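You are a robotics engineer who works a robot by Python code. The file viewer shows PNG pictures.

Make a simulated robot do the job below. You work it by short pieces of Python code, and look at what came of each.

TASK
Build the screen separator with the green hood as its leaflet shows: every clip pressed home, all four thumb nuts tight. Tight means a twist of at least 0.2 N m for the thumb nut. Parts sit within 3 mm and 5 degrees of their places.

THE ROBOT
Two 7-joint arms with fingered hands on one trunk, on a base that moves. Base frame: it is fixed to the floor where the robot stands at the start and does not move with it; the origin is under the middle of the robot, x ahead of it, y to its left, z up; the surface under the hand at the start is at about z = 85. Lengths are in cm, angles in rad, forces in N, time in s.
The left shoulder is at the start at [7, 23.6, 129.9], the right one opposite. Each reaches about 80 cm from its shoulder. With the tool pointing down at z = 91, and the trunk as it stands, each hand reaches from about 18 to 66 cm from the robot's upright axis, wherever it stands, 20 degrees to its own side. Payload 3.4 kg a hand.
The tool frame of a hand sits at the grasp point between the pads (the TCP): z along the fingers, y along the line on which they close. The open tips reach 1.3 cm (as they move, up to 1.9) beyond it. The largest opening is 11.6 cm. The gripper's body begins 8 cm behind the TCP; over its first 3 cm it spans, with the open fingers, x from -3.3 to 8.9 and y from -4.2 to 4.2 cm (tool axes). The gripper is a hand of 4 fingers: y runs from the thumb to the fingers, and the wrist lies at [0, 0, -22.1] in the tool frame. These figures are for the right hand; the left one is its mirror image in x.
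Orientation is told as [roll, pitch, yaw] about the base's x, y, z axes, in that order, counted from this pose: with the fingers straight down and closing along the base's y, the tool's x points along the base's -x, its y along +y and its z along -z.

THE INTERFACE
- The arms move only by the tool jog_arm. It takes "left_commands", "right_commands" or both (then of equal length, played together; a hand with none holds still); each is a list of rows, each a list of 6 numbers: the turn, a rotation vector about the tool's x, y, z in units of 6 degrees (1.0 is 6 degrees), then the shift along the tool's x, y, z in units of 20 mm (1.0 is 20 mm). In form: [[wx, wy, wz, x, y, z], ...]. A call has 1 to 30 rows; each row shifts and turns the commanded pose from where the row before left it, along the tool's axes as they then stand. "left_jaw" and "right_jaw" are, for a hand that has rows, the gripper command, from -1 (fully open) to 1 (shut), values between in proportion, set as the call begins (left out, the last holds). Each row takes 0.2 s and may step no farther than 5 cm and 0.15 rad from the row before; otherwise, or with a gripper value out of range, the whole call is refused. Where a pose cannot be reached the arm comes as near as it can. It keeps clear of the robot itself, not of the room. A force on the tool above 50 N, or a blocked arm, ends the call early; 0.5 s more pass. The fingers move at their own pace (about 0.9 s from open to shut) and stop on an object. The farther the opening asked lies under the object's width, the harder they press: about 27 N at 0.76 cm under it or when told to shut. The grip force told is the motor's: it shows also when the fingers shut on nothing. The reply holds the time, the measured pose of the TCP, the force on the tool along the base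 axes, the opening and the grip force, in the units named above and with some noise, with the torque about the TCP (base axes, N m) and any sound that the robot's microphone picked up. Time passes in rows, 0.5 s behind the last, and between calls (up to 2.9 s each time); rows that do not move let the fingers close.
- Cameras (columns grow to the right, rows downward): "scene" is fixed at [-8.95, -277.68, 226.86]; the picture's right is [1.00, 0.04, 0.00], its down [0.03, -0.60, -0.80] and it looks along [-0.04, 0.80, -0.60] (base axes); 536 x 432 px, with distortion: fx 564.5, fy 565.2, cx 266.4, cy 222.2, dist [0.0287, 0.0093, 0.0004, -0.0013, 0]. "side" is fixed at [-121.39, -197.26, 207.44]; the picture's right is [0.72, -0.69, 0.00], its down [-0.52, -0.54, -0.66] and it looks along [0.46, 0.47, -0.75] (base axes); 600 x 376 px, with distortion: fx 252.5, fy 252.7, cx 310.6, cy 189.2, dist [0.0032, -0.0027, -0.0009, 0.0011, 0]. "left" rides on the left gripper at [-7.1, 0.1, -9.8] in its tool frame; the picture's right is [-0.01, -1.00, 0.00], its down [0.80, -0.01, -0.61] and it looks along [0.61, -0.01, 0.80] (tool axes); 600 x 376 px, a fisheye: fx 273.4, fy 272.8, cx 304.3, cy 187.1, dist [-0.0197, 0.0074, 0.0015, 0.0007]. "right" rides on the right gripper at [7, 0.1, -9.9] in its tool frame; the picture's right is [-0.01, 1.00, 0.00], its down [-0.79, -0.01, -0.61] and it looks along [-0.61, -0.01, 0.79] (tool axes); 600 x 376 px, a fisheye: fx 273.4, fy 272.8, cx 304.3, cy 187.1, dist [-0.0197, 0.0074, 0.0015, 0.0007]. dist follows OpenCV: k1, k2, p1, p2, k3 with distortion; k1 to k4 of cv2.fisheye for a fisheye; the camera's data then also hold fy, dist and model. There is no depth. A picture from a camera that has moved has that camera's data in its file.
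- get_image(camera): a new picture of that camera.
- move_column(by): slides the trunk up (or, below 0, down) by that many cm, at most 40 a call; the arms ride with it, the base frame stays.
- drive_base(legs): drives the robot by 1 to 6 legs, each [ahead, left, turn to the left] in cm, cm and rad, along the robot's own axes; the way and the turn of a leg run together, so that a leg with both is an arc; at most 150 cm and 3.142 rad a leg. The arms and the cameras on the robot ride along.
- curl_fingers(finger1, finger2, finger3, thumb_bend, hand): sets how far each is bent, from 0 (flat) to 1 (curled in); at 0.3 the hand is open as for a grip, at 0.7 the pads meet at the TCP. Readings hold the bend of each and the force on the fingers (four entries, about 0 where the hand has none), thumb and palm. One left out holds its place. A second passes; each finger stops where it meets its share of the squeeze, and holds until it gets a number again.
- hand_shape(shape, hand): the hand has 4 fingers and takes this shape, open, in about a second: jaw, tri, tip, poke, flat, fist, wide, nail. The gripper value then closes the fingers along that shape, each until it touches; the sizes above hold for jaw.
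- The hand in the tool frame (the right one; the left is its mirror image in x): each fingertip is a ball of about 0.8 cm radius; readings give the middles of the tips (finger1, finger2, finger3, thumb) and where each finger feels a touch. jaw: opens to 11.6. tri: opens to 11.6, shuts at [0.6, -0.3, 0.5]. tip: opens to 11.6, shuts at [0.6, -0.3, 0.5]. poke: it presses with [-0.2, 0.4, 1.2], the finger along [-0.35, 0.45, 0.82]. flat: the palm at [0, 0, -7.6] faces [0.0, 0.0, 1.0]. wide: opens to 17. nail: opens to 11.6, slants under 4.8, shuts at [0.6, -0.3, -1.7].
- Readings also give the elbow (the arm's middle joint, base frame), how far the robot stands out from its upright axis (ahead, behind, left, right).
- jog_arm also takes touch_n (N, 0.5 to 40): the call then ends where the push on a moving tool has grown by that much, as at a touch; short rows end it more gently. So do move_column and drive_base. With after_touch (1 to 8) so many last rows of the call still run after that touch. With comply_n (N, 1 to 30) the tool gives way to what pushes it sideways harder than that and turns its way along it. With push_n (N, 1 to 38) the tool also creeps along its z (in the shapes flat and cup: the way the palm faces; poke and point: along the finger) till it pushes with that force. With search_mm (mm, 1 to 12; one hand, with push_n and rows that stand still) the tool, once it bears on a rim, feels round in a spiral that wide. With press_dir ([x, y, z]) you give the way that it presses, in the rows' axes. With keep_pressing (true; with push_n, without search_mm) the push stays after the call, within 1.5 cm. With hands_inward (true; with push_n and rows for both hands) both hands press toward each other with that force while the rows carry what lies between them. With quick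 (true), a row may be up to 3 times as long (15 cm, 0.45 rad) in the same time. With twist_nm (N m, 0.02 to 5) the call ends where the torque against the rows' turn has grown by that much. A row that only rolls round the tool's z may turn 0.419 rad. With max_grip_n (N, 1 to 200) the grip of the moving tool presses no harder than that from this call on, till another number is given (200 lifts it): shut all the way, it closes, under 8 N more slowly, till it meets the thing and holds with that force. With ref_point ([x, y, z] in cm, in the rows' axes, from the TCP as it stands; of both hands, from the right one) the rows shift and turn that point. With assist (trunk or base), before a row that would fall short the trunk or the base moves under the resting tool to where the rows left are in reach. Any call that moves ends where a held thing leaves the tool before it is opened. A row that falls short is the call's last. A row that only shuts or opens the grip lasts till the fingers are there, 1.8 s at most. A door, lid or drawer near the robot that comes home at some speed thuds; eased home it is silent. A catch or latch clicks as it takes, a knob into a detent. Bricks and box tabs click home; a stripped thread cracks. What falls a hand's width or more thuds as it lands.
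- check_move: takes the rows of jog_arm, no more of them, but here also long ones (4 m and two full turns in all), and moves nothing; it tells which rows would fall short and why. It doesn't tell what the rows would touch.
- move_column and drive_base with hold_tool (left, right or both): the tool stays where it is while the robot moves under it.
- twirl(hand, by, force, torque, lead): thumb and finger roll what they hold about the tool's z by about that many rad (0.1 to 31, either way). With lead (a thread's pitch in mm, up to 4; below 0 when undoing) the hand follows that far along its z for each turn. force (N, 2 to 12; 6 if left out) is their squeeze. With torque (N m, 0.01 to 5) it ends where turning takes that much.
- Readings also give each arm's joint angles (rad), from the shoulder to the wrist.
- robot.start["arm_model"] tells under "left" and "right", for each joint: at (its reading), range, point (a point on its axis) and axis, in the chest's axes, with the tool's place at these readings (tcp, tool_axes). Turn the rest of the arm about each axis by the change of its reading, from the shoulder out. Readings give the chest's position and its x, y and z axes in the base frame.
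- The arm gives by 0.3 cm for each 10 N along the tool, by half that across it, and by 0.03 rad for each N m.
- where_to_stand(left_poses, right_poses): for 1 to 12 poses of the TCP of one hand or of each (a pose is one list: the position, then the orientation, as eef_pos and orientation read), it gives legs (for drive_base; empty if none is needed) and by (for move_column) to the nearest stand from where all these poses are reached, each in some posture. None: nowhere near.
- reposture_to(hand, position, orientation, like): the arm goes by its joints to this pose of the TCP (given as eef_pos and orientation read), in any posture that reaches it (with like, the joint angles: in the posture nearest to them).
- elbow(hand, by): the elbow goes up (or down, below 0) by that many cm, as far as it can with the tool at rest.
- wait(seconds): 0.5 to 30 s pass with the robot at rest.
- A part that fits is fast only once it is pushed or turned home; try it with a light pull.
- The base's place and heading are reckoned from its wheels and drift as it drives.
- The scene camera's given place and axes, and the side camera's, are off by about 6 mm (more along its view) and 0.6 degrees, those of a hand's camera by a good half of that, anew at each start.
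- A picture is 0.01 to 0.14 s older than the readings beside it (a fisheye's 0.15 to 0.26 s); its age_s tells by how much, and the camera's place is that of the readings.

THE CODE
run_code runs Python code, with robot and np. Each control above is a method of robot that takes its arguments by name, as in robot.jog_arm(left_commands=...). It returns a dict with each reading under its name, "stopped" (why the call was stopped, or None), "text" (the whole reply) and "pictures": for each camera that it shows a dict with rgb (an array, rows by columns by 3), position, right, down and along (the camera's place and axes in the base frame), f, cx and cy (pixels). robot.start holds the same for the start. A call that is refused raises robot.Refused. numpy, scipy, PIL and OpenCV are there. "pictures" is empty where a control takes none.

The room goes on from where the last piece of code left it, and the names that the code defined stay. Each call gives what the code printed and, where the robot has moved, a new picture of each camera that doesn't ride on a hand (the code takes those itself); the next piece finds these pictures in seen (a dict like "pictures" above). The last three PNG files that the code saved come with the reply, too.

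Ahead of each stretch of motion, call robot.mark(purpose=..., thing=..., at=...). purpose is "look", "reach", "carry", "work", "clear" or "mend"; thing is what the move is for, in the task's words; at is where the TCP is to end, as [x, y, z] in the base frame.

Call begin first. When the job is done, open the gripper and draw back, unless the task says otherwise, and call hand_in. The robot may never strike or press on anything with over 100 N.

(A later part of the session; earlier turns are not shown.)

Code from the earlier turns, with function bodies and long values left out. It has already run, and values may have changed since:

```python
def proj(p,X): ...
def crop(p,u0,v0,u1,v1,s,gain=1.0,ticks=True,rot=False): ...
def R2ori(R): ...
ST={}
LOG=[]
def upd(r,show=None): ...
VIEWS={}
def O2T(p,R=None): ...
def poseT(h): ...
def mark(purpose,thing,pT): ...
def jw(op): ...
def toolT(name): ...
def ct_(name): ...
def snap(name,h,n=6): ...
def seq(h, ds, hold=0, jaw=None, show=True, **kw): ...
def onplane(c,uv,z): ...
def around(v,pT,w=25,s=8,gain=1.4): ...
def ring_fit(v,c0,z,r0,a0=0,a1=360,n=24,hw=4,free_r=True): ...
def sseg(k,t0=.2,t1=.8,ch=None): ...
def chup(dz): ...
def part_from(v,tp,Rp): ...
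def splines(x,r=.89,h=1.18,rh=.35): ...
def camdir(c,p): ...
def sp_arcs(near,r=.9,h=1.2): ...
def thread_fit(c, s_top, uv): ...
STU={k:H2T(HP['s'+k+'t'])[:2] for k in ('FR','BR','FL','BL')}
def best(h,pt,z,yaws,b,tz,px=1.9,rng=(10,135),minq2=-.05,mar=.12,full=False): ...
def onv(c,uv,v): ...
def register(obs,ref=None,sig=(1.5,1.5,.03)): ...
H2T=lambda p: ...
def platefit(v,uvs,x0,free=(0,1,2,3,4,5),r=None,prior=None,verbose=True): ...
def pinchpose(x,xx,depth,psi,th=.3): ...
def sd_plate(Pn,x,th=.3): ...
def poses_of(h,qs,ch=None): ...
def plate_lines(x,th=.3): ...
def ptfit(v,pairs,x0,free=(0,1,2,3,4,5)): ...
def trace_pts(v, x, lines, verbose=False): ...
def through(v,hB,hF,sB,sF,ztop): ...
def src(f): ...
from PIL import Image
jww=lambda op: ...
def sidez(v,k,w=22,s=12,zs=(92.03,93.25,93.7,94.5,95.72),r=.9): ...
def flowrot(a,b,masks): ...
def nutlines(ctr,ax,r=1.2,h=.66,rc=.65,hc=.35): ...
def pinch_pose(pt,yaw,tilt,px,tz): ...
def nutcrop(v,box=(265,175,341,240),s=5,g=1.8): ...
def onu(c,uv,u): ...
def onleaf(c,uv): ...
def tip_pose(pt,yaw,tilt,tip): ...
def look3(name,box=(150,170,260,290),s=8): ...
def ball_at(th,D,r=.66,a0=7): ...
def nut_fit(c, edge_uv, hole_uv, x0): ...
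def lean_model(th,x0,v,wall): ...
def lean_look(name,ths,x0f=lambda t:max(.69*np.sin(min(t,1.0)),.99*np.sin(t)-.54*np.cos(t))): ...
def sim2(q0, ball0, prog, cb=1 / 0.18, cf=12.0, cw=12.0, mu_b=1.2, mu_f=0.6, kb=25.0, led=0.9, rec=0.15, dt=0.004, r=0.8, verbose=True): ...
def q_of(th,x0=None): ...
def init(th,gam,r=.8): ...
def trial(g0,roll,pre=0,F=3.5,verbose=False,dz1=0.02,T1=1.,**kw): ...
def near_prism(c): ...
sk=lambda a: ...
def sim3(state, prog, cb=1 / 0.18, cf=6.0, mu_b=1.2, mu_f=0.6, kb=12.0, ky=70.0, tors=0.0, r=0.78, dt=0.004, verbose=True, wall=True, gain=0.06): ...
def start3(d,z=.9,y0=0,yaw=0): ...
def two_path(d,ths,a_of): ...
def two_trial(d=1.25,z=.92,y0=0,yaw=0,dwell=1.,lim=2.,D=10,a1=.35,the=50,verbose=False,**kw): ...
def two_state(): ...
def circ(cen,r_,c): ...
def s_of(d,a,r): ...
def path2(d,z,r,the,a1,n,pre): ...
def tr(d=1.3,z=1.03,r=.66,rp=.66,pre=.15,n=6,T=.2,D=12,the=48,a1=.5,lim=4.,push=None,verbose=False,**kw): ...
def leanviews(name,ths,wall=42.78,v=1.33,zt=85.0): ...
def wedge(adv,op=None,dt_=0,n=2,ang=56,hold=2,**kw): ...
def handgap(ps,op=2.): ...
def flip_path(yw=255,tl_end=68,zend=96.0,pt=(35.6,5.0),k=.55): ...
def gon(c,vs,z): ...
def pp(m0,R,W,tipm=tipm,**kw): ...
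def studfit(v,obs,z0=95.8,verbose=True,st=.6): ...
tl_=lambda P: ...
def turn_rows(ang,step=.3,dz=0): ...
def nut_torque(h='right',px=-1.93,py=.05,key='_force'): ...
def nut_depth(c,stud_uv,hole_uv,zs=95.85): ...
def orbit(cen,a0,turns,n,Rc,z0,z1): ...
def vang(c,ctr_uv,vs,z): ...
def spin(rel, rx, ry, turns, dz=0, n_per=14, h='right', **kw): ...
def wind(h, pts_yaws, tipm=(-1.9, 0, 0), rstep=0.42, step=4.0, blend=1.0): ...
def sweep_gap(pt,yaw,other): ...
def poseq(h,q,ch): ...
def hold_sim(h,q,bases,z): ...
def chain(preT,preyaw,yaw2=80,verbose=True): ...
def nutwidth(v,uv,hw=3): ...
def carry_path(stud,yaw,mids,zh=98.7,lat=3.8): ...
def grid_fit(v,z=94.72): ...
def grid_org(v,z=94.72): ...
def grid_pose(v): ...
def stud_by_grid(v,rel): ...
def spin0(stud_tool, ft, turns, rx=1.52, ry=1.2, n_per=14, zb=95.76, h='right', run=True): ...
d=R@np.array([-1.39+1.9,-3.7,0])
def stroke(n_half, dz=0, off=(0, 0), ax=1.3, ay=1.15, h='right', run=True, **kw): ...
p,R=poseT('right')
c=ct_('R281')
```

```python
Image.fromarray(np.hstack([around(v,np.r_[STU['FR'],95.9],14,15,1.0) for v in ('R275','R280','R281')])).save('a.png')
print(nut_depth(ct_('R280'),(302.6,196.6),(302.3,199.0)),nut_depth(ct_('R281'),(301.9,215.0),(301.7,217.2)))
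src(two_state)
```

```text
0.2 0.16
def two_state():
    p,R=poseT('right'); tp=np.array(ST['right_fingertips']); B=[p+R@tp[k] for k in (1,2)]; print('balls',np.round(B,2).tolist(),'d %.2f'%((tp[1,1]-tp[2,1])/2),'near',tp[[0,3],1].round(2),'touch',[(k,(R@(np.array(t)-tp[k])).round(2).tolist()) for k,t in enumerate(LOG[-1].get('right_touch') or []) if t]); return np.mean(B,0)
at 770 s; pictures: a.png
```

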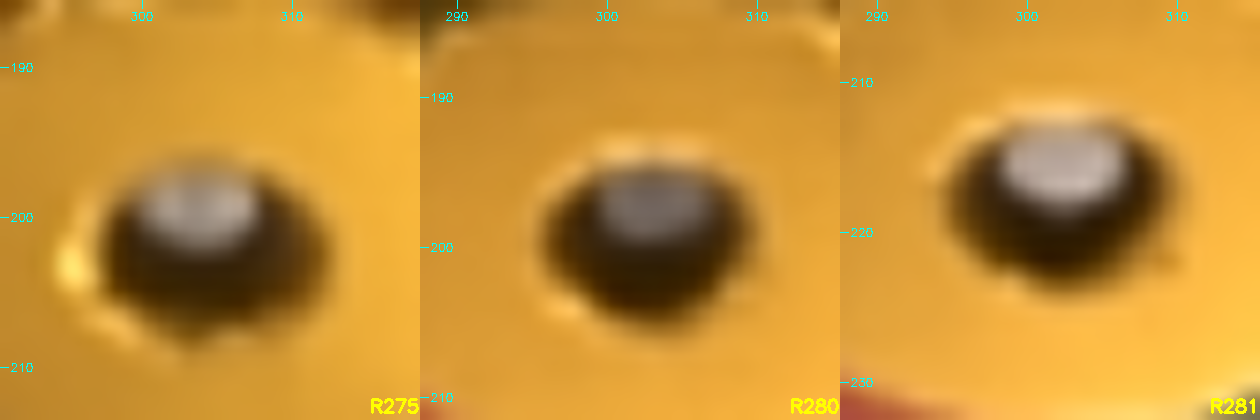

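```python
r=stroke(5,dz=0,off=(-.05,0),ax=1.45,ay=1.8); print(np.array(ST['right_fingertips']))
snap('R282','right'); c=ct_('R282')
Image.fromarray(np.hstack([around(v,np.r_[STU['FR'],95.9],14,15,1.0) for v in ('R281','R282')]+[around('R282',np.r_[STU['FR'],95.9],35,6,1.0)])).save('a.png')
print(stud_by_grid('R282',np.array([-4.45,-7.63,1.13])))
```

```text
right t 775.8 T [30.5  -2.75 96.38] rpyT [ -0.11   0.   -75.19] F [-4.37  1.07  0.9 ] M [ 0.    0.05 -0.12] open 2.63 gf 0.1 ff [0.0, 0.1, 3.5, 0.0, 0.0, 0.0]
    q [ 1.04  0.2  -2.39  2.29 -2.58  1.37 -0.36] sw 115 elbT [ 59.33  -7.41 127.42] {'leaf': (12.1, 'elbow'), 'wallL': (34.7, 'cam'), 'wallB': (24.2, 'elbow'), 'stud': (2.3, 'tip')} chestT [ 19.86  -1.63 142.43] hd 34.9
     ['right_touch: [-, -, [-1.88, -1.26, 0.52], -]', "right joints allow a turn about the tool's z of: [3.84, -2.967]", 'stops so far: 1']
[[ 1.9   2.17  0.49]
 [-1.84  2.15  0.51]
 [-1.85 -1.73  0.35]
 [ 1.94 -2.09  0.49]]
[-2.11  0.06  0.56]
at 776 s; pictures: scene, side, a.png
```

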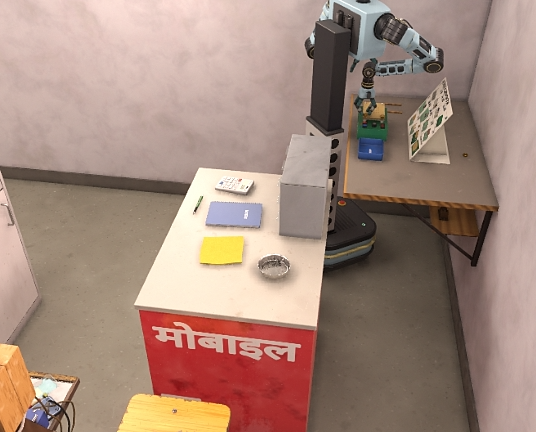

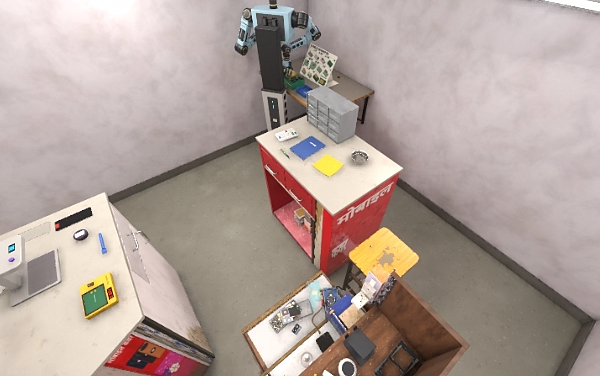

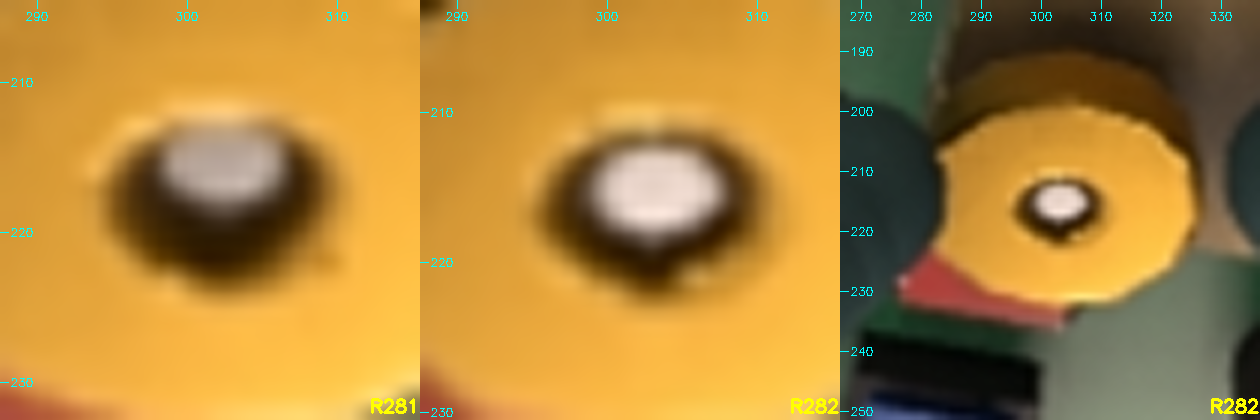

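```python
print(nut_depth(c,(302.8,214.8),(302.6,215.6)))
def stroke(n_half,dz=0,off=(0,0),ax=1.45,ay=1.8,s=1,h='right',run=True,**kw):
    # the pair straddles the nut; each finger in turn strokes the rim clockwise (s=1: finger3 first). off: stud - pair's middle (tool x,y)
    o=np.array(off,float); P=[np.r_[o*.6+[-.5*ax*s,0],dz*.6],np.r_[o+s*np.array([-ax,.1*ay]),dz]]
    for i in range(n_half):
        P+=[np.r_[o+s*np.array(a)*[ax,ay],dz] for a in ((-.85,.85),(-.3,1.05),(.4,1.05),(.95,.8),(1.05,-.1))]; s=-s
    P.append(np.r_[o+[-s*.5*ax,s*.3*ay],dz]); P.append(np.r_[o+[0,s*.1],dz])
    D=np.diff(np.vstack([np.zeros(3),P]),axis=0); rows=[[0,0,0]+(d/2).tolist() for d in D]
    if not run: return rows
    return upd(robot.jog_arm(**{h+'_commands':rows},**kw),h)
r=stroke(5,dz=.05,off=(-.12,0),s=-1); print(np.array(ST['right_fingertips']))
snap('R283','right'); c=ct_('R283')
Image.fromarray(np.hstack([around(v,np.r_[STU['FR'],95.9],14,15,1.0) for v in ('R282','R283')]+[around('R283',np.r_[STU['FR'],95.9],35,6,1.0)])).save('a.png')
print(stud_by_grid('R283',np.array([-4.45,-7.63,1.13])))
```

```text
0.06
right t 782.1 T [30.71 -3.08 96.35] rpyT [ -0.    -0.11 -75.08] F [ 0.35  0.45 -0.5 ] M [-0.01  0.01 -0.03] open 2.67 gf 0.1 ff [0.0, 0.0, 0.3, 0.1, 0.1, 0.0]
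    q [ 1.07  0.18 -2.41  2.29 -2.58  1.35 -0.33] sw 113 elbT [ 59.58  -6.62 127.33] {'leaf': (12.6, 'elbow'), 'wallL': (34.9, 'cam'), 'wallB': (24.2, 'elbow'), 'stud': (2.0, 'tip')} chestT [ 19.8   -1.61 142.44] hd 34.9
     ["right joints allow a turn about the tool's z of: [3.84, -2.967]", 'stops so far: 1']
[[ 1.91  2.24  0.55]
 [-1.94  2.13  0.6 ]
 [-1.91 -2.14  0.49]
 [ 1.94 -2.09  0.49]]
[-2.33 -0.51  0.38]
at 782 s; pictures: scene, side, a.png
```

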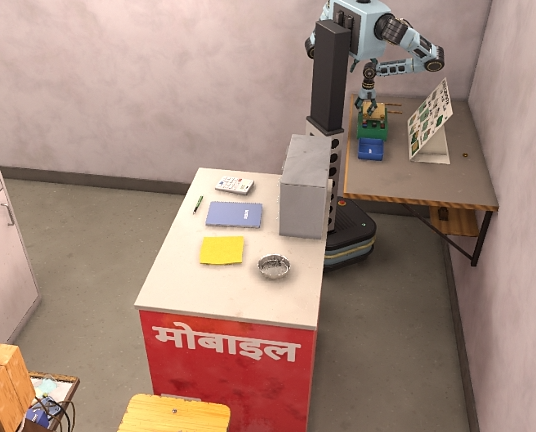

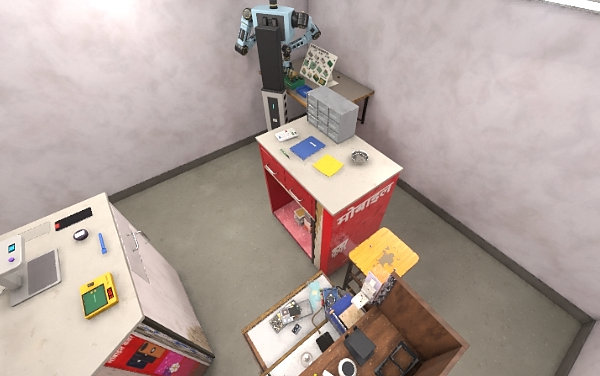

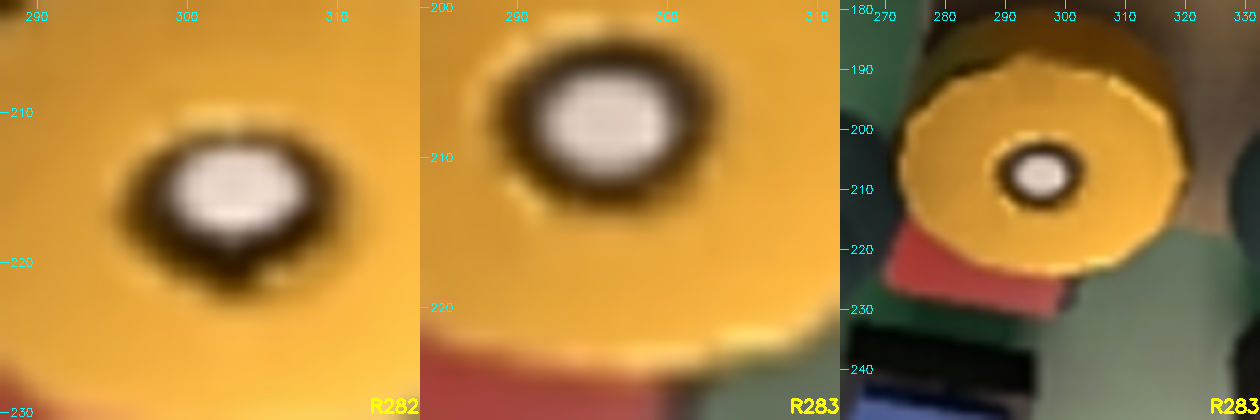

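```python
snap('R284','right'); c=ct_('R284')
Image.fromarray(np.hstack([around(v,np.r_[STU['FR'],95.9],14,15,1.0) for v in ('R284',)]+[around('R284',np.r_[STU['FR'],95.9],35,6,1.0)])).save('a.png')
print(stud_by_grid('R284',np.array([-4.45,-7.63,1.13])))
```

```text
[-2.33 -0.51  0.38]
at 782 s; pictures: a.png
```

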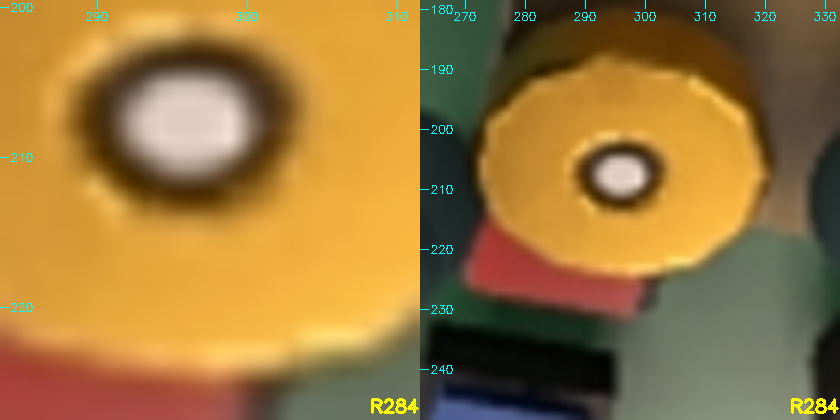

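```python
def stud_tool(v,uv,zs=95.85):
    P,R=toolT(v); return R.T@(onplane(ct_(v),uv,zs)-P)
for v,uv in (('R280',(302.6,196.6)),('R281',(301.9,215.0)),('R282',(302.8,214.8)),('R284',(295.4,207.3))):
    print(v,stud_tool(v,uv),toolT(v)[0],onplane(ct_(v),uv,95.85),VIEWS[v]['p'].get('age_s'))
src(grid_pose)
```

```text
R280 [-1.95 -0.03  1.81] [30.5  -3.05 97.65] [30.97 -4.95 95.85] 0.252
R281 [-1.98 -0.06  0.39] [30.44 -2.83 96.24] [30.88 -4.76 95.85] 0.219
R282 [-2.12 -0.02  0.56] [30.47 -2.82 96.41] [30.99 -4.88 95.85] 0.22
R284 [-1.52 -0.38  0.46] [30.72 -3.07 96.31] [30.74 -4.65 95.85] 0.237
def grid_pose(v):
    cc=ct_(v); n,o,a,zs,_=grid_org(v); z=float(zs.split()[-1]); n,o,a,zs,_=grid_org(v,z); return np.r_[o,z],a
at 782 s; pictures: none, as the robot has not moved
```

```python
r=stroke(5,dz=.04,off=(.1,-.15),s=1,ay=1.9,ax=1.5); print(np.array(ST['right_fingertips']))
snap('R285','right'); c=ct_('R285')
Image.fromarray(np.hstack([around(v,np.r_[STU['FR'],95.9],14,15,1.0) for v in ('R284','R285')]+[around('R285',np.r_[STU['FR'],95.9],35,6,1.0)])).save('a.png')
Image.fromarray(around('R285',np.r_[STU['FR'],95.9],32,14,1.0)).save('b.png')
```

```text
right t 788.4 T [30.49 -2.94 96.34] rpyT [ -0.11   0.   -75.08] F [-0.01  0.1   0.4 ] M [-0.02 -0.    0.04] open 2.65 gf 0.1 ff [0.1, 0.0, 0.1, 0.0, 0.0, 0.0]
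    q [ 1.08  0.15 -2.42  2.29 -2.57  1.34 -0.3 ] sw 111 elbT [ 59.28  -6.05 127.58] {'leaf': (12.9, 'elbow'), 'wallL': (34.9, 'cam'), 'wallB': (24.3, 'elbow'), 'stud': (2.0, 'tip')} chestT [ 20.05  -1.71 142.51] hd 34.9
     ["right joints allow a turn about the tool's z of: [3.84, -2.967]", 'stops so far: 1']
[[ 1.91  2.24  0.55]
 [-1.9   2.15  0.49]
 [-1.88 -2.04  0.51]
 [ 1.94 -2.09  0.49]]
at 788 s; pictures: scene, side, a.png, b.png
```

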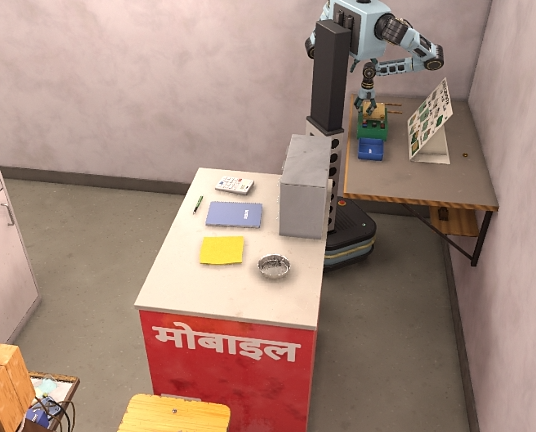

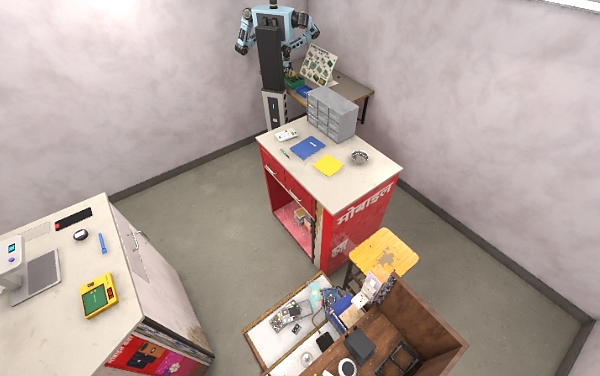

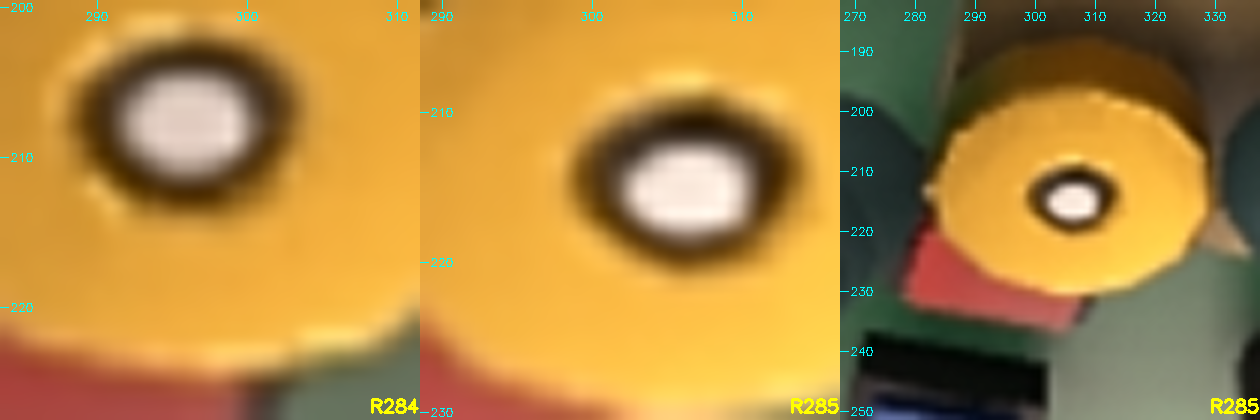

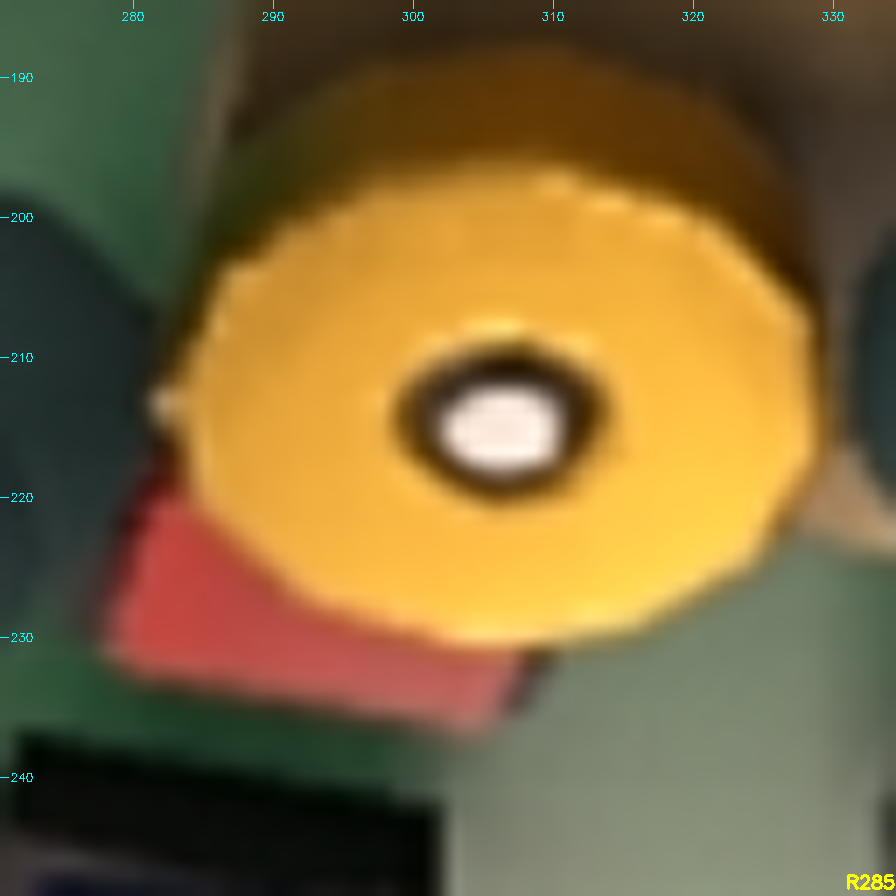

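```python
print(nut_depth(c,(306.0,214.9),(305.8,214.0)),stud_tool('R285',(306.0,214.9)))
r=stroke(3,off=(0,.05),s=-1,ay=1.9,ax=1.5)
p,R=poseT('right'); mark('reach','thumb nut',p+[0,0,.8])
rows=[[0,0,-.5,0,-.05,-.25],[0,0,-.7,0,0,-.16],[0]*6,[0]*6]
r=upd(robot.jog_arm(right_commands=rows,right_jaw=-1,ref_point=[-1.9,0,0]),'right')
snap('R286','right'); c=ct_('R286')
Image.fromarray(np.hstack([around(v,np.r_[STU['FR'],95.9],14,15,1.0) for v in ('R286',)]+[around('R286',np.r_[STU['FR'],95.9],35,6,1.0)])).save('a.png')
Image.fromarray(around('R286',np.r_[STU['FR'],95.9],32,14,1.0)).save('b.png')
print(stud_by_grid('R286',np.array([-4.45,-7.63,1.13])))
```

```text
-0.07 [-2.    0.14  0.42]
right t 792.8 T [30.57 -3.03 96.17] rpyT [ -0.    -0.11 -75.08] F [-0.29 -0.14 -0.9 ] M [-0.02  0.02  0.01] open 2.65 gf 0.1 ff [0.0, 0.0, 0.0, 0.1, 0.0, 0.0]
    q [ 1.1   0.14 -2.44  2.29 -2.56  1.32 -0.29] sw 109 elbT [ 59.19  -5.18 128.1 ] {'leaf': (13.1, 'elbow'), 'wallL': (34.8, 'cam'), 'wallB': (24.3, 'elbow'), 'stud': (1.9, 'tip')} chestT [ 20.    -1.66 142.36] hd 34.9
     ["right joints allow a turn about the tool's z of: [3.84, -2.967]", 'stops so far: 1']
right t 793.7 T [30.32 -3.11 97.03] rpyT [ -0.17  -0.11 -67.86] F [ 0.38 -0.66  0.1 ] M [-0.03 -0.01 -0.05] open 11.55 gf 0.1 ff [0.0, 0.0, 0.0, 0.0, 0.0, 0.1]
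    q [ 1.14  0.1  -2.44  2.31 -2.53  1.32 -0.37] sw 107 elbT [ 59.11  -4.29 129.07] {'leaf': (13.9, 'elbow'), 'wallL': (35.2, 'cam'), 'wallB': (24.4, 'elbow'), 'stud': (2.8, 'tip')} chestT [ 20.01  -1.65 142.36] hd 34.9
     ['left_mean force: [-0.52, -0.04, -0.27]', 'right_mean force: [0.5, 0.15, 0.05]', "right joints allow a turn about the tool's z of: [4.014, -2.967]", 'stops so far: 1']
[-1.8   0.02  1.14]
at 794 s; pictures: scene, side, a.png, b.png
```

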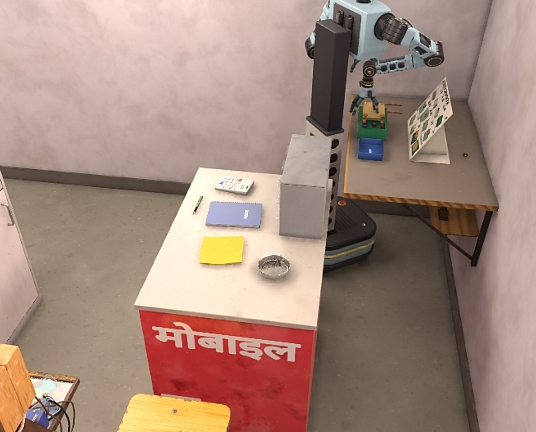

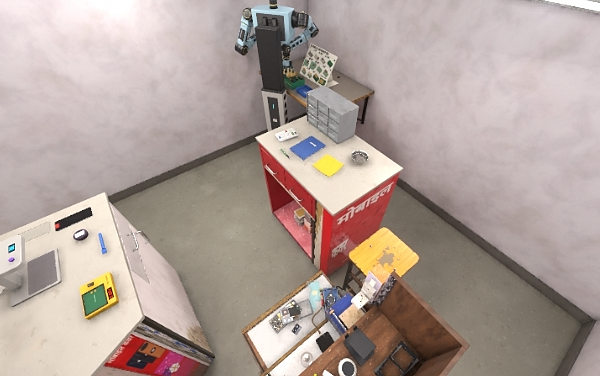

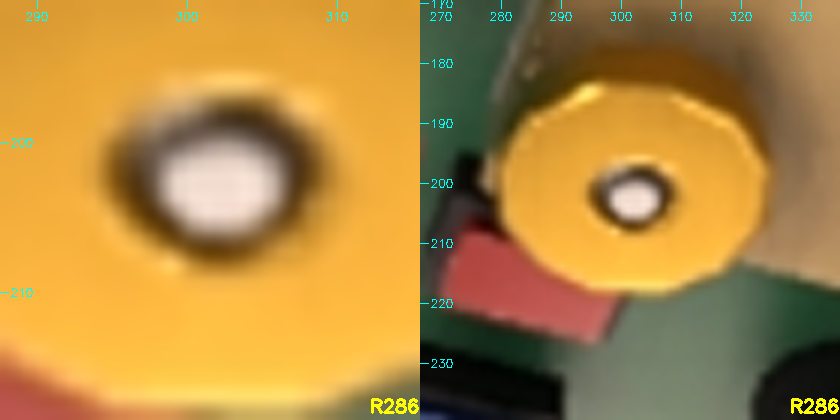

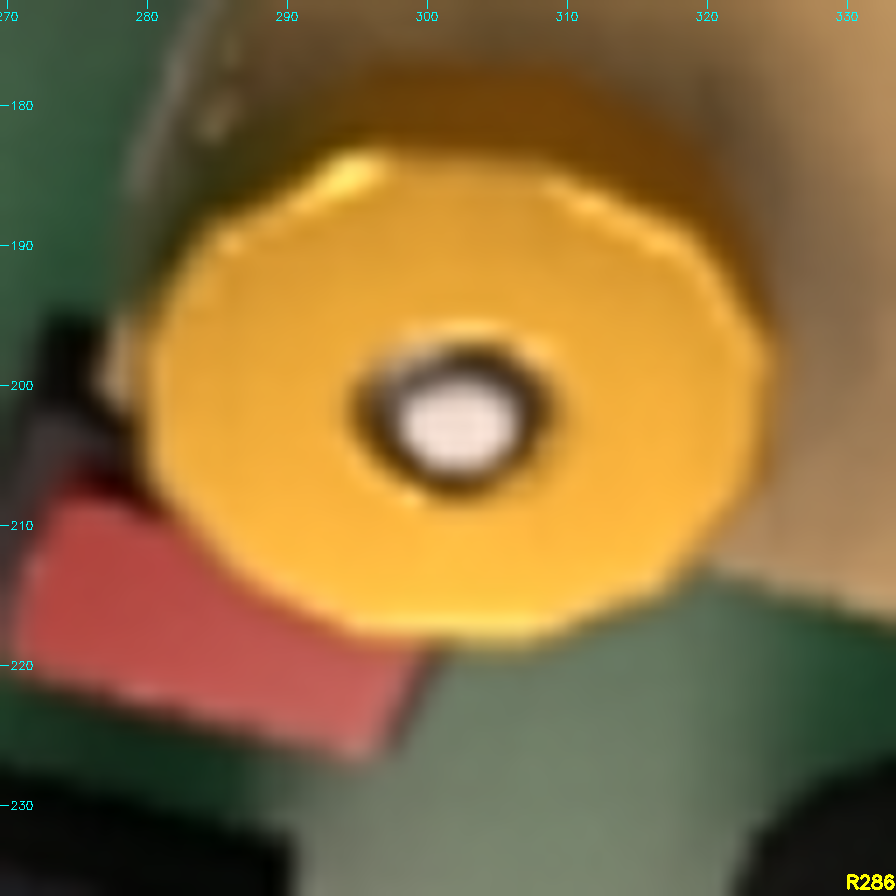

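```python
print(nut_depth(c,(301.8,202.4),(301.7,201.4)),stud_tool('R286',(301.8,202.4)))
p,R=poseT('right'); mark('work','thumb nut',p)
r=upd(robot.hand_shape(shape='flat',hand='right'),'right')
r=upd(robot.jog_arm(right_commands=[[0,0,0,.02,0,0]]+[[0]*6]*2,push_n=2),'right'); print(np.array(ST['right_fingertips']))
if min(ST['right_finger forces'][1:3])>4:
    r=upd(robot.jog_arm(right_commands=turn_rows(2.8,.13),ref_point=[-1.87,0,1.4],push_n=2,twist_nm=.15),'right'); print(nut_torque())
```

```text
-0.08 [-1.88 -0.07  1.25]
right t 794.6 T [30.28 -3.11 97.04] rpyT [ -0.17  -0.11 -67.86] F [-0.71  0.01 -0.1 ] M [-0.06 -0.01  0.  ] open 0.0 gf 0.1 ff [0.0, 1.2, 1.9, 0.1, 0.0, 0.0]
    q [ 1.13  0.1  -2.44  2.31 -2.53  1.32 -0.37] sw 107 elbT [ 59.25  -4.13 128.98] {'leaf': (13.8, 'elbow'), 'wallL': (35.3, 'cam'), 'wallB': (24.5, 'elbow'), 'stud': (2.8, 'tip')} chestT [ 20.01  -1.67 142.36] hd 34.9
     ['right_touch: [-, [-2.01, 1.22, 1.51], [-1.76, -1.36, 1.52], -]', 'stops so far: 1']
right t 795.8 T [30.18 -3.16 97.07] rpyT [  0.17   0.17 -67.74] F [ 0.56 -0.43  0.6 ] M [-0.   -0.04 -0.03] open 0.0 gf 0.1 ff [0.1, 3.8, 3.8, 0.0, 0.0, 0.0]
    q [ 1.13  0.09 -2.44  2.31 -2.54  1.33 -0.36] sw 107 elbT [ 59.22  -4.29 128.97] {'leaf': (14.0, 'elbow'), 'wallL': (35.4, 'cam'), 'wallB': (24.7, 'elbow'), 'stud': (2.9, 'tip')} chestT [ 19.88  -1.83 142.47] hd 34.9
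     ['left_mean force: [0.25, -0.05, 0.06]', 'right_mean force: [-1.47, -0.08, 2.26]', 'right_touch: [-, [-1.84, 1.19, 1.37], [-1.8, -1.11, 1.42], -]', "right joints allow a turn about the tool's z of: [4.014, -2.967]", 'stops so far: 1']
[[ 1.92  3.28  1.5 ]
 [-1.89  1.48  1.51]
 [-1.96 -1.4   1.38]
 [ 1.92  2.49  0.04]]
at 796 s; pictures: scene, side
```

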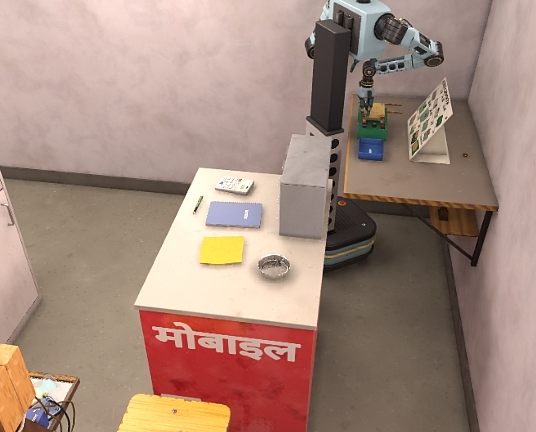

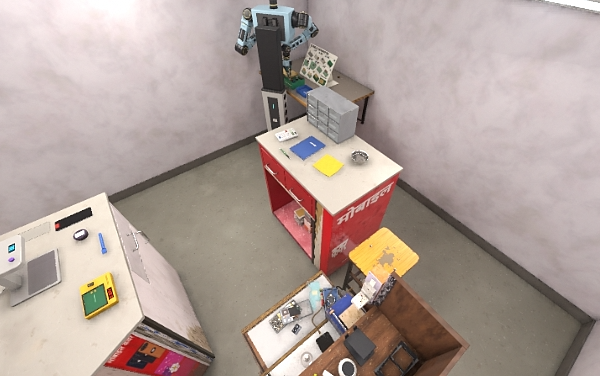

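```python
for l in LOG[328:333]+LOG[340:343]+LOG[-2:]: print(l['time'],np.round(O2T(l['right_eef_pos'])[2],2),np.round(l['right_fingertips'][1:3],2).tolist(),l.get('right_touch'),l['right_finger forces'][1:3],l['right_bend'])
snap('R287','right'); c=ct_('R287')
Image.fromarray(crop(c,200,100,400,300,5,1.1)).save('b.png')
```

```text
698.4 97.06 [[-1.97, 1.8, 1.4], [-1.84, -1.84, 1.35]] [None, [-1.93, 1.08, 1.35], [-1.79, -1.21, 1.37], None] [2.2, 1.6] [0.51, 0.59, 0.58, 0.0]
699.6 97.05 [[-1.9, 1.73, 1.38], [-1.85, -1.62, 1.43]] [None, [-1.86, 1.21, 1.39], [-1.76, -1.19, 1.35], None] [6.7, 8.5] [0.51, 0.59, 0.59, 0.0]
703.6 96.94 [[-1.9, 1.73, 1.38], [-1.88, -1.59, 1.36]] [None, [-1.94, 1.21, 1.33], [-1.77, -1.09, 1.41], None] [22.6, 22.7] [0.51, 0.6, 0.6, 0.0]
707.5 97.08 [[-1.9, 1.73, 1.38], [-1.88, -1.59, 1.36]] [None, [-2.08, 1.22, 1.34], [-1.76, -1.22, 1.34], None] [24.1, 24.3] [0.51, 0.59, 0.6, 0.0]
708.6 97.12 [[-1.9, 1.73, 1.38], [-1.88, -1.59, 1.36]] [None, [-1.99, 1.27, 1.4], [-1.61, -1.25, 1.4], None] [25.4, 25.8] [0.51, 0.59, 0.6, 0.0]
726.8 87.23 [[-1.86, 1.69, 1.33], [-1.93, -2.01, 1.42]] [None, [-1.84, 1.0, 1.46], [-1.88, -1.28, 1.51], None] [1.6, 1.8] [0.52, 0.6, 0.58, 0.0]
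728.0 87.23 [[-1.91, 1.77, 1.41], [-1.9, -1.62, 1.44]] [None, [-1.86, 1.39, 1.56], [-1.93, -1.18, 1.51], None] [8.0, 7.4] [0.52, 0.59, 0.6, 0.0]
728.8 87.45 [[-1.89, 1.57, 1.38], [-1.89, -1.8, 1.29]] [None, [-1.76, 1.1, 1.37], [-1.95, -1.4, 1.34], None] [10.5, 10.5] [0.52, 0.61, 0.59, 0.0]
794.6 97.04 [[-1.9, 1.83, 1.54], [-1.9, -1.93, 1.49]] [None, [-2.01, 1.22, 1.51], [-1.76, -1.36, 1.52], None] [1.2, 1.9] [0.5, 0.58, 0.58, 0.0]
795.8 97.07 [[-1.89, 1.48, 1.51], [-1.96, -1.4, 1.38]] [None, [-1.84, 1.19, 1.37], [-1.8, -1.11, 1.42], None] [3.8, 3.8] [0.5, 0.61, 0.62, 0.0]
at 797 s; pictures: b.png
```

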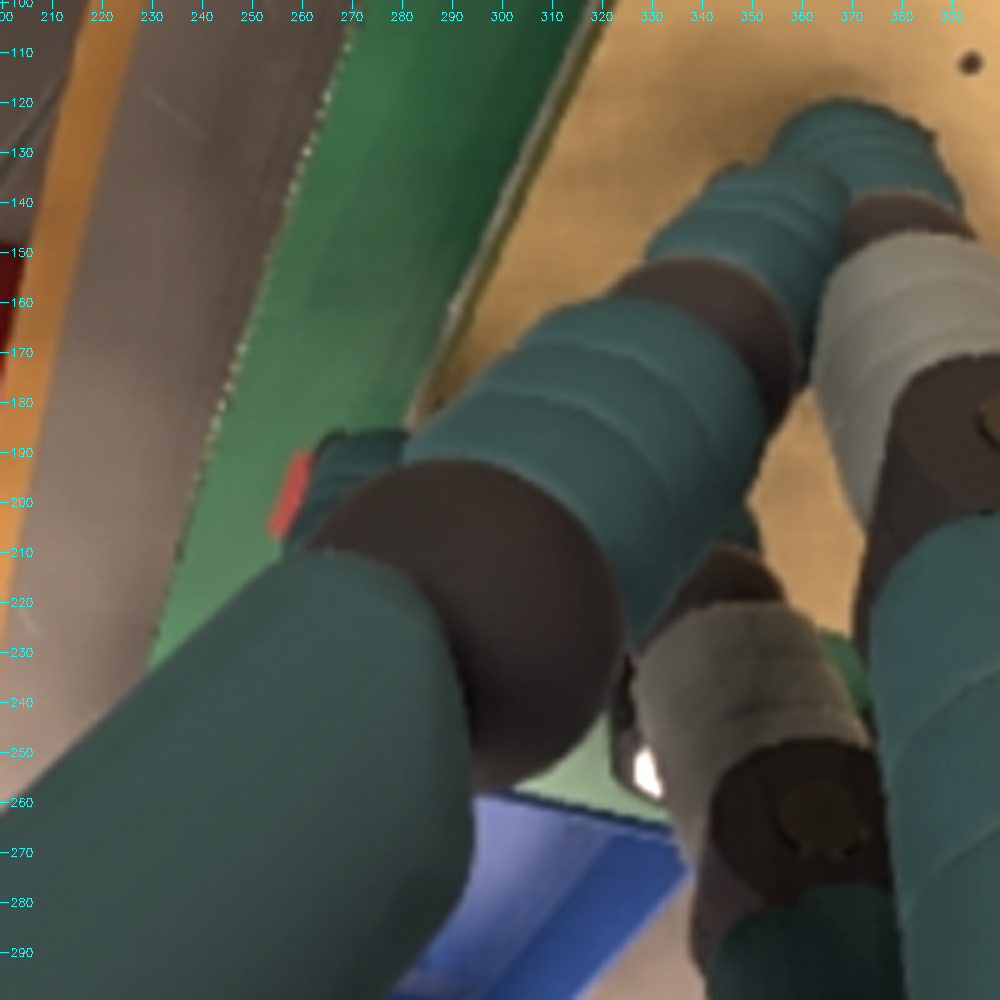

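```python
r=upd(robot.jog_arm(right_commands=turn_rows(2.8,.12),ref_point=[-1.88,0,1.4],push_n=2,twist_nm=.17),'right'); print(nut_torque(),np.array(ST['right_fingertips'])[1:3])
```

```text
right t 797.4 T [30.27 -3.09 97.05] rpyT [  0.23   0.29 -67.52] F [-0.14  0.29 -0.4 ] M [-0.    0.03 -0.01] open 0.0 gf 0.1 ff [0.1, 2.8, 2.8, 0.0, 0.1, 0.1]
    q [ 1.13  0.09 -2.45  2.32 -2.54  1.32 -0.36] sw 107 elbT [ 59.17  -4.27 128.93] {'leaf': (14.0, 'elbow'), 'wallL': (35.4, 'cam'), 'wallB': (24.6, 'elbow'), 'stud': (2.9, 'tip')} chestT [ 19.92  -1.71 142.49] hd 34.9
    STOPPED: stopped in row 1 (right hand): the torque grew by the amount asked; the commanded pose is now the measured one
     ['right_touch: [-, [-1.89, 1.09, 1.42], [-1.88, -1.31, 1.4], -]', "right joints allow a turn about the tool's z of: [3.84, -2.967]", 'stops so far: 1', 'stopped in row 1 (right hand): the torque grew by the amount asked; the commanded pose is now the measured one']
-0.009828753002224794 [[-1.89  1.28  1.43]
 [-1.87 -1.61  1.42]]
at 797 s; pictures: scene, side
```

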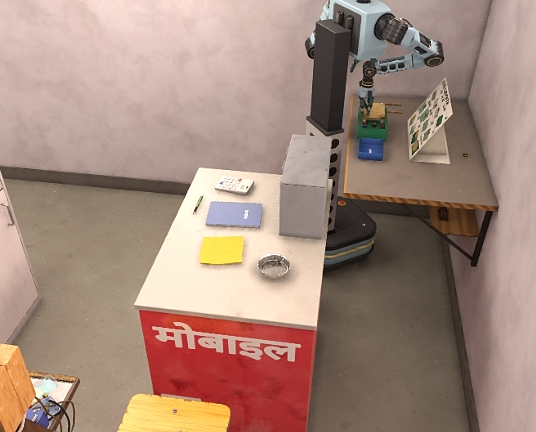

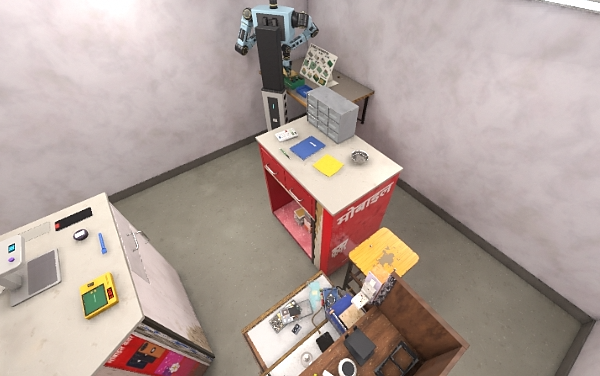

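```python
snap('L288','left'); cl=ct_('L288')
print(proj(cl,np.r_[STU['FR'],95.7]))
Image.fromarray(crop(cl,0,0,600,376,2,1.1)).save('a.png')
Image.fromarray(around('L288',np.r_[STU['FR'],96],25,16,1.2)).save('b.png')
snap('R288','right'); c=ct_('R288')
Image.fromarray(np.hstack([crop(ct_(v),240,160,380,280,5,1.3) for v in ('R274','R288')])).save('c.png')
```

```text
[ 280.3  -304.11]
at 797 s; pictures: a.png, b.png, c.png
```

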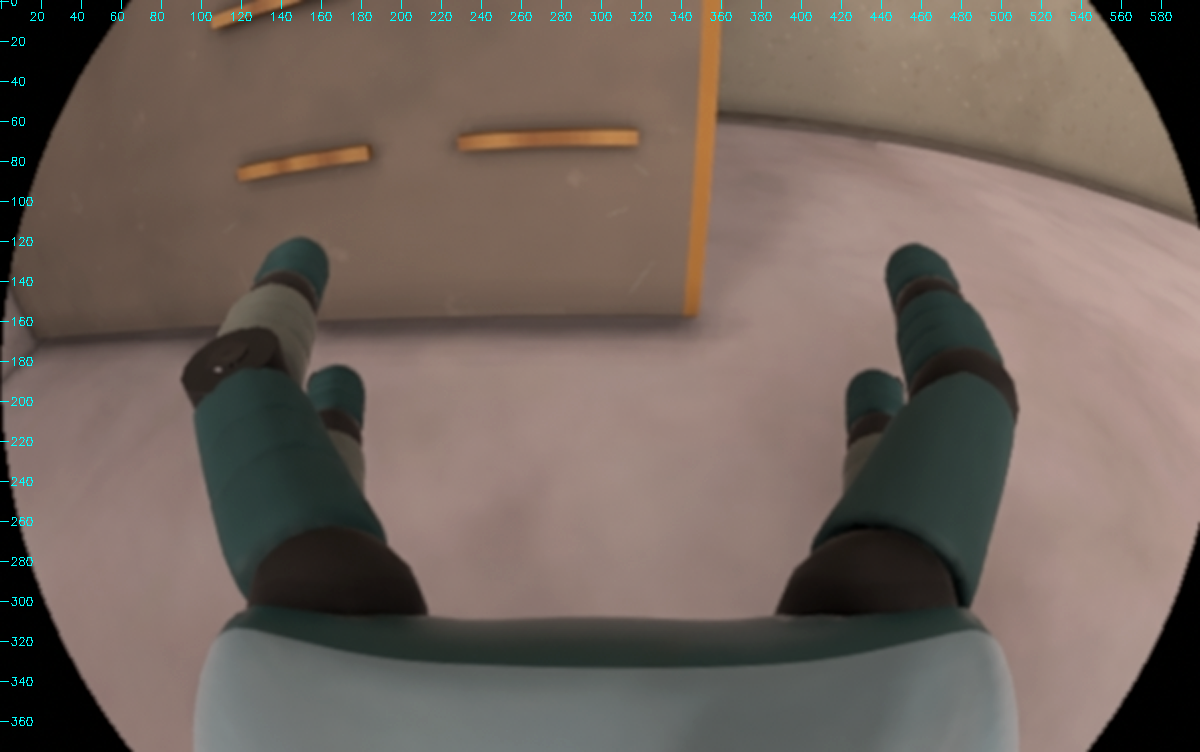

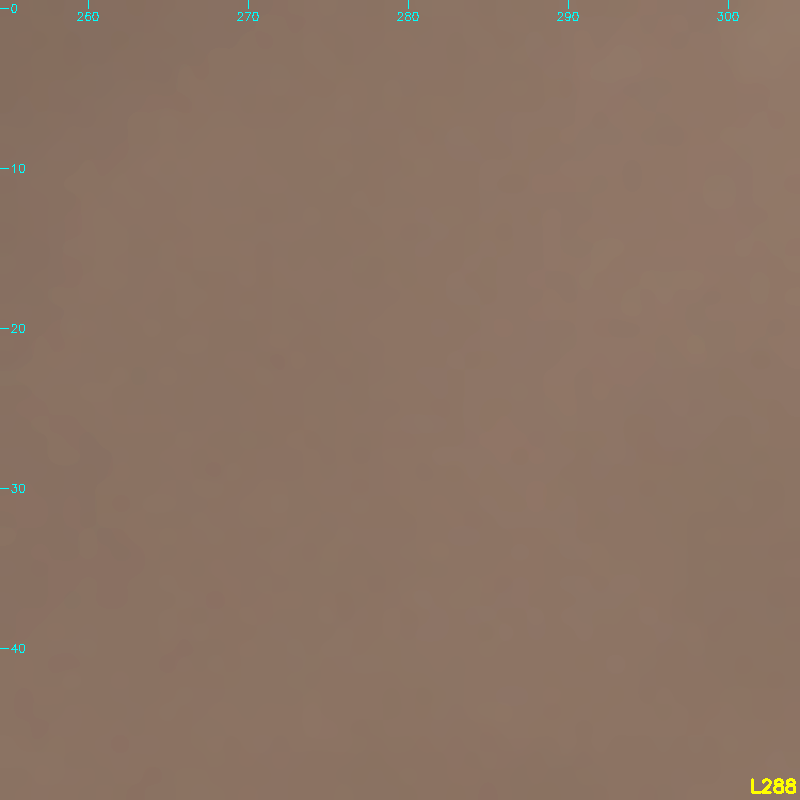

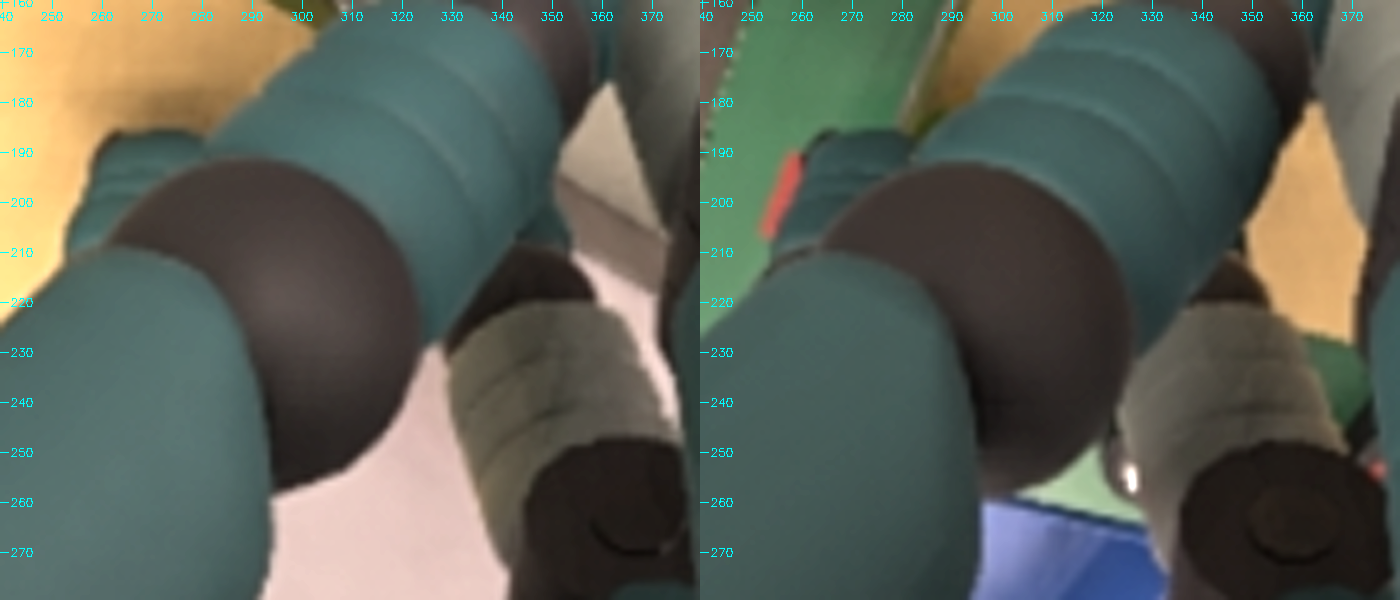

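```python
for v in [k for k in VIEWS if k[0]=='R' and k[1:].isdigit() and 255<=int(k[1:])<=288]:
    P,R=toolT(v)
    if P[2]<99 and P[0]<45:
        try:
            g=grid_pose(v); s=stud_by_grid(v,np.array([4.27,-7.64,1.13])); s2=stud_by_grid(v,np.array([-4.45,-7.63,1.13]))
            print(v,P,round(np.degrees(R2ori(R)[2])%360),g[0],s,s2)
        except Exception as e: print(v,P,'x')
for l in LOG[-3:]: print(l['time'],l['right_force'],l['right_moment'],l.get('right_mean force'))
```

```text
R255 [37.99 -9.86 96.18] 7 [35.62  2.88 94.69] [-2.6   4.86  0.39] [6.07 5.84 0.37]
R256 [ 38.72 -10.17  96.31] 7 [35.45  2.63 94.78] [-1.72  5.04  0.43] [6.94 6.02 0.4 ]
R257 [ 38.79 -10.33  96.18] 7 [35.51  2.61 94.7 ] [-1.7   5.17  0.38] [6.96 6.17 0.37]
R258 [ 38.74 -10.73  96.23] 7 [35.39  2.6  94.88] [-1.67  5.56  0.26] [6.99 6.58 0.25]
R259 [39.15 -3.25 97.35] 294 [35.34  2.52 94.73] [-1.87 -0.07  1.49] [ 1.44 -8.14  1.47]
R260 [41.72 -5.43 97.03] 168 [35.54  2.67 94.76] [-1.92 -0.12  1.14] [-10.44   1.71   1.15]
R270 [33.91 -2.36 98.71] 285 [35.3   2.72 94.7 ] [-3.92  4.83  2.9 ] [-1.7  -3.6   2.86]
R271 [30.49 -3.03 98.57] 285 [35.12  2.86 94.73] [-3.97  8.17  2.77] [-1.74 -0.26  2.71]
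R272 [30.48 -3.04 98.08] 285 [35.36  2.96 94.78] [-3.94  8.45  2.22] [-1.71  0.02  2.18]
R273 [30.48 -3.04 98.08] 285 [35.36  2.96 94.78] [-3.94  8.45  2.22] [-1.71  0.02  2.18]
R274 [32.05 -6.48 97.31] 126 [35.38  2.93 94.65] [ 2.98 -7.17  1.54] [-2.15 -0.11  1.52]
R275 [32.09 -6.39 97.21] 126 [35.43  2.77 94.79] [ 3.23 -7.1   1.3 ] [-1.85 -0.02  1.29]
R276 [39.4  -0.63 97.31] 285 [35.04  2.82 94.63] [-3.89 -0.69  1.59] [-2.11 -9.23  1.58]
R277 [35.94 -2.19 97.2 ] 286 [35.45  2.98 94.72] [-3.36  3.14  1.23] [-1.1  -5.27  1.65]
R278 [34.26 -2.54 97.25] 285 [35.48  2.82 94.7 ] [-3.59  4.77  1.43] [-1.39 -3.67  1.42]
R279 [34.27 -2.54 97.24] 285 [35.43  2.8  94.72] [-3.6   4.7   1.39] [-1.39 -3.74  1.39]
R280 [30.5  -3.05 97.65] 285 [35.45  2.78 94.74] [-4.1   8.48  1.79] [-1.89  0.05  1.79]
R281 [30.44 -2.83 96.24] 285 [35.4   2.87 94.64] [-4.23  8.46  0.46] [-2.03  0.02  0.47]
R282 [30.47 -2.82 96.41] 285 [35.48  2.8  94.72] [-4.31  8.5   0.54] [-2.11  0.06  0.56]
R283 [30.72 -3.07 96.31] 285 [35.24  2.19 94.81] [-4.54  7.93  0.38] [-2.33 -0.51  0.38]
R284 [30.72 -3.07 96.31] 285 [35.24  2.19 94.81] [-4.54  7.93  0.38] [-2.33 -0.51  0.38]
R285 [30.43 -2.97 96.27] 285 [35.55  2.81 94.75] [-4.2   8.63  0.37] [-1.99  0.2   0.39]
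R286 [30.29 -3.1  97.09] 292 [35.25  2.96 94.83] [-4.89  8.17  1.13] [-1.8   0.02  1.14]
R287 [30.15 -3.09 97.03] 292 [35.37  2.95 94.72] [-5.09  8.19  1.2 ] [-1.79  0.12  1.18]
R288 [30.33 -3.03 96.99] 293 [35.46  2.94 94.66] [-5.14  8.08  1.2 ] [-1.83  0.02  1.19]
794.6 [-0.7, 0.1, -0.1] [-0.06, 0.0, 0.0] None
795.8 [0.5, -0.5, 0.6] [-0.01, -0.04, -0.03] [-1.47, -0.08, 2.26]
797.4 [-0.1, 0.3, -0.4] [0.0, 0.03, -0.01] None
at 797 s; pictures: none, as the robot has not moved
```

```python
p,R=poseT('right'); mark('mend','thumb nut',p)
r=upd(robot.hand_shape(shape='jaw',hand='right'),'right')
snap('R289','right'); c=ct_('R289')
Image.fromarray(np.hstack([around(v,np.r_[STU['FR'],95.9],32,10,1.0) for v in ('R286','R289')])).save('b.png')
print(stud_by_grid('R289',np.array([-4.45,-7.63,1.13])))
```

```text
right t 798.3 T [30.25 -3.12 97.04] rpyT [  0.11   0.23 -67.46] F [-0.27 -0.24  0.4 ] M [ 0.01 -0.01  0.01] open 11.61 gf 0.0 ff [0.1, 0.0, 0.0, 0.1, 0.0, 0.1]
    q [ 1.13  0.09 -2.45  2.31 -2.54  1.32 -0.36] sw 107 elbT [ 59.17  -4.27 128.93] {'leaf': (14.0, 'elbow'), 'wallL': (35.4, 'cam'), 'wallB': (24.6, 'elbow'), 'stud': (2.8, 'tip')} chestT [ 19.9   -1.73 142.49] hd 34.9
     ['stops so far: 1']
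[-1.81  0.01  1.17]
at 798 s; pictures: scene, side, b.png
```

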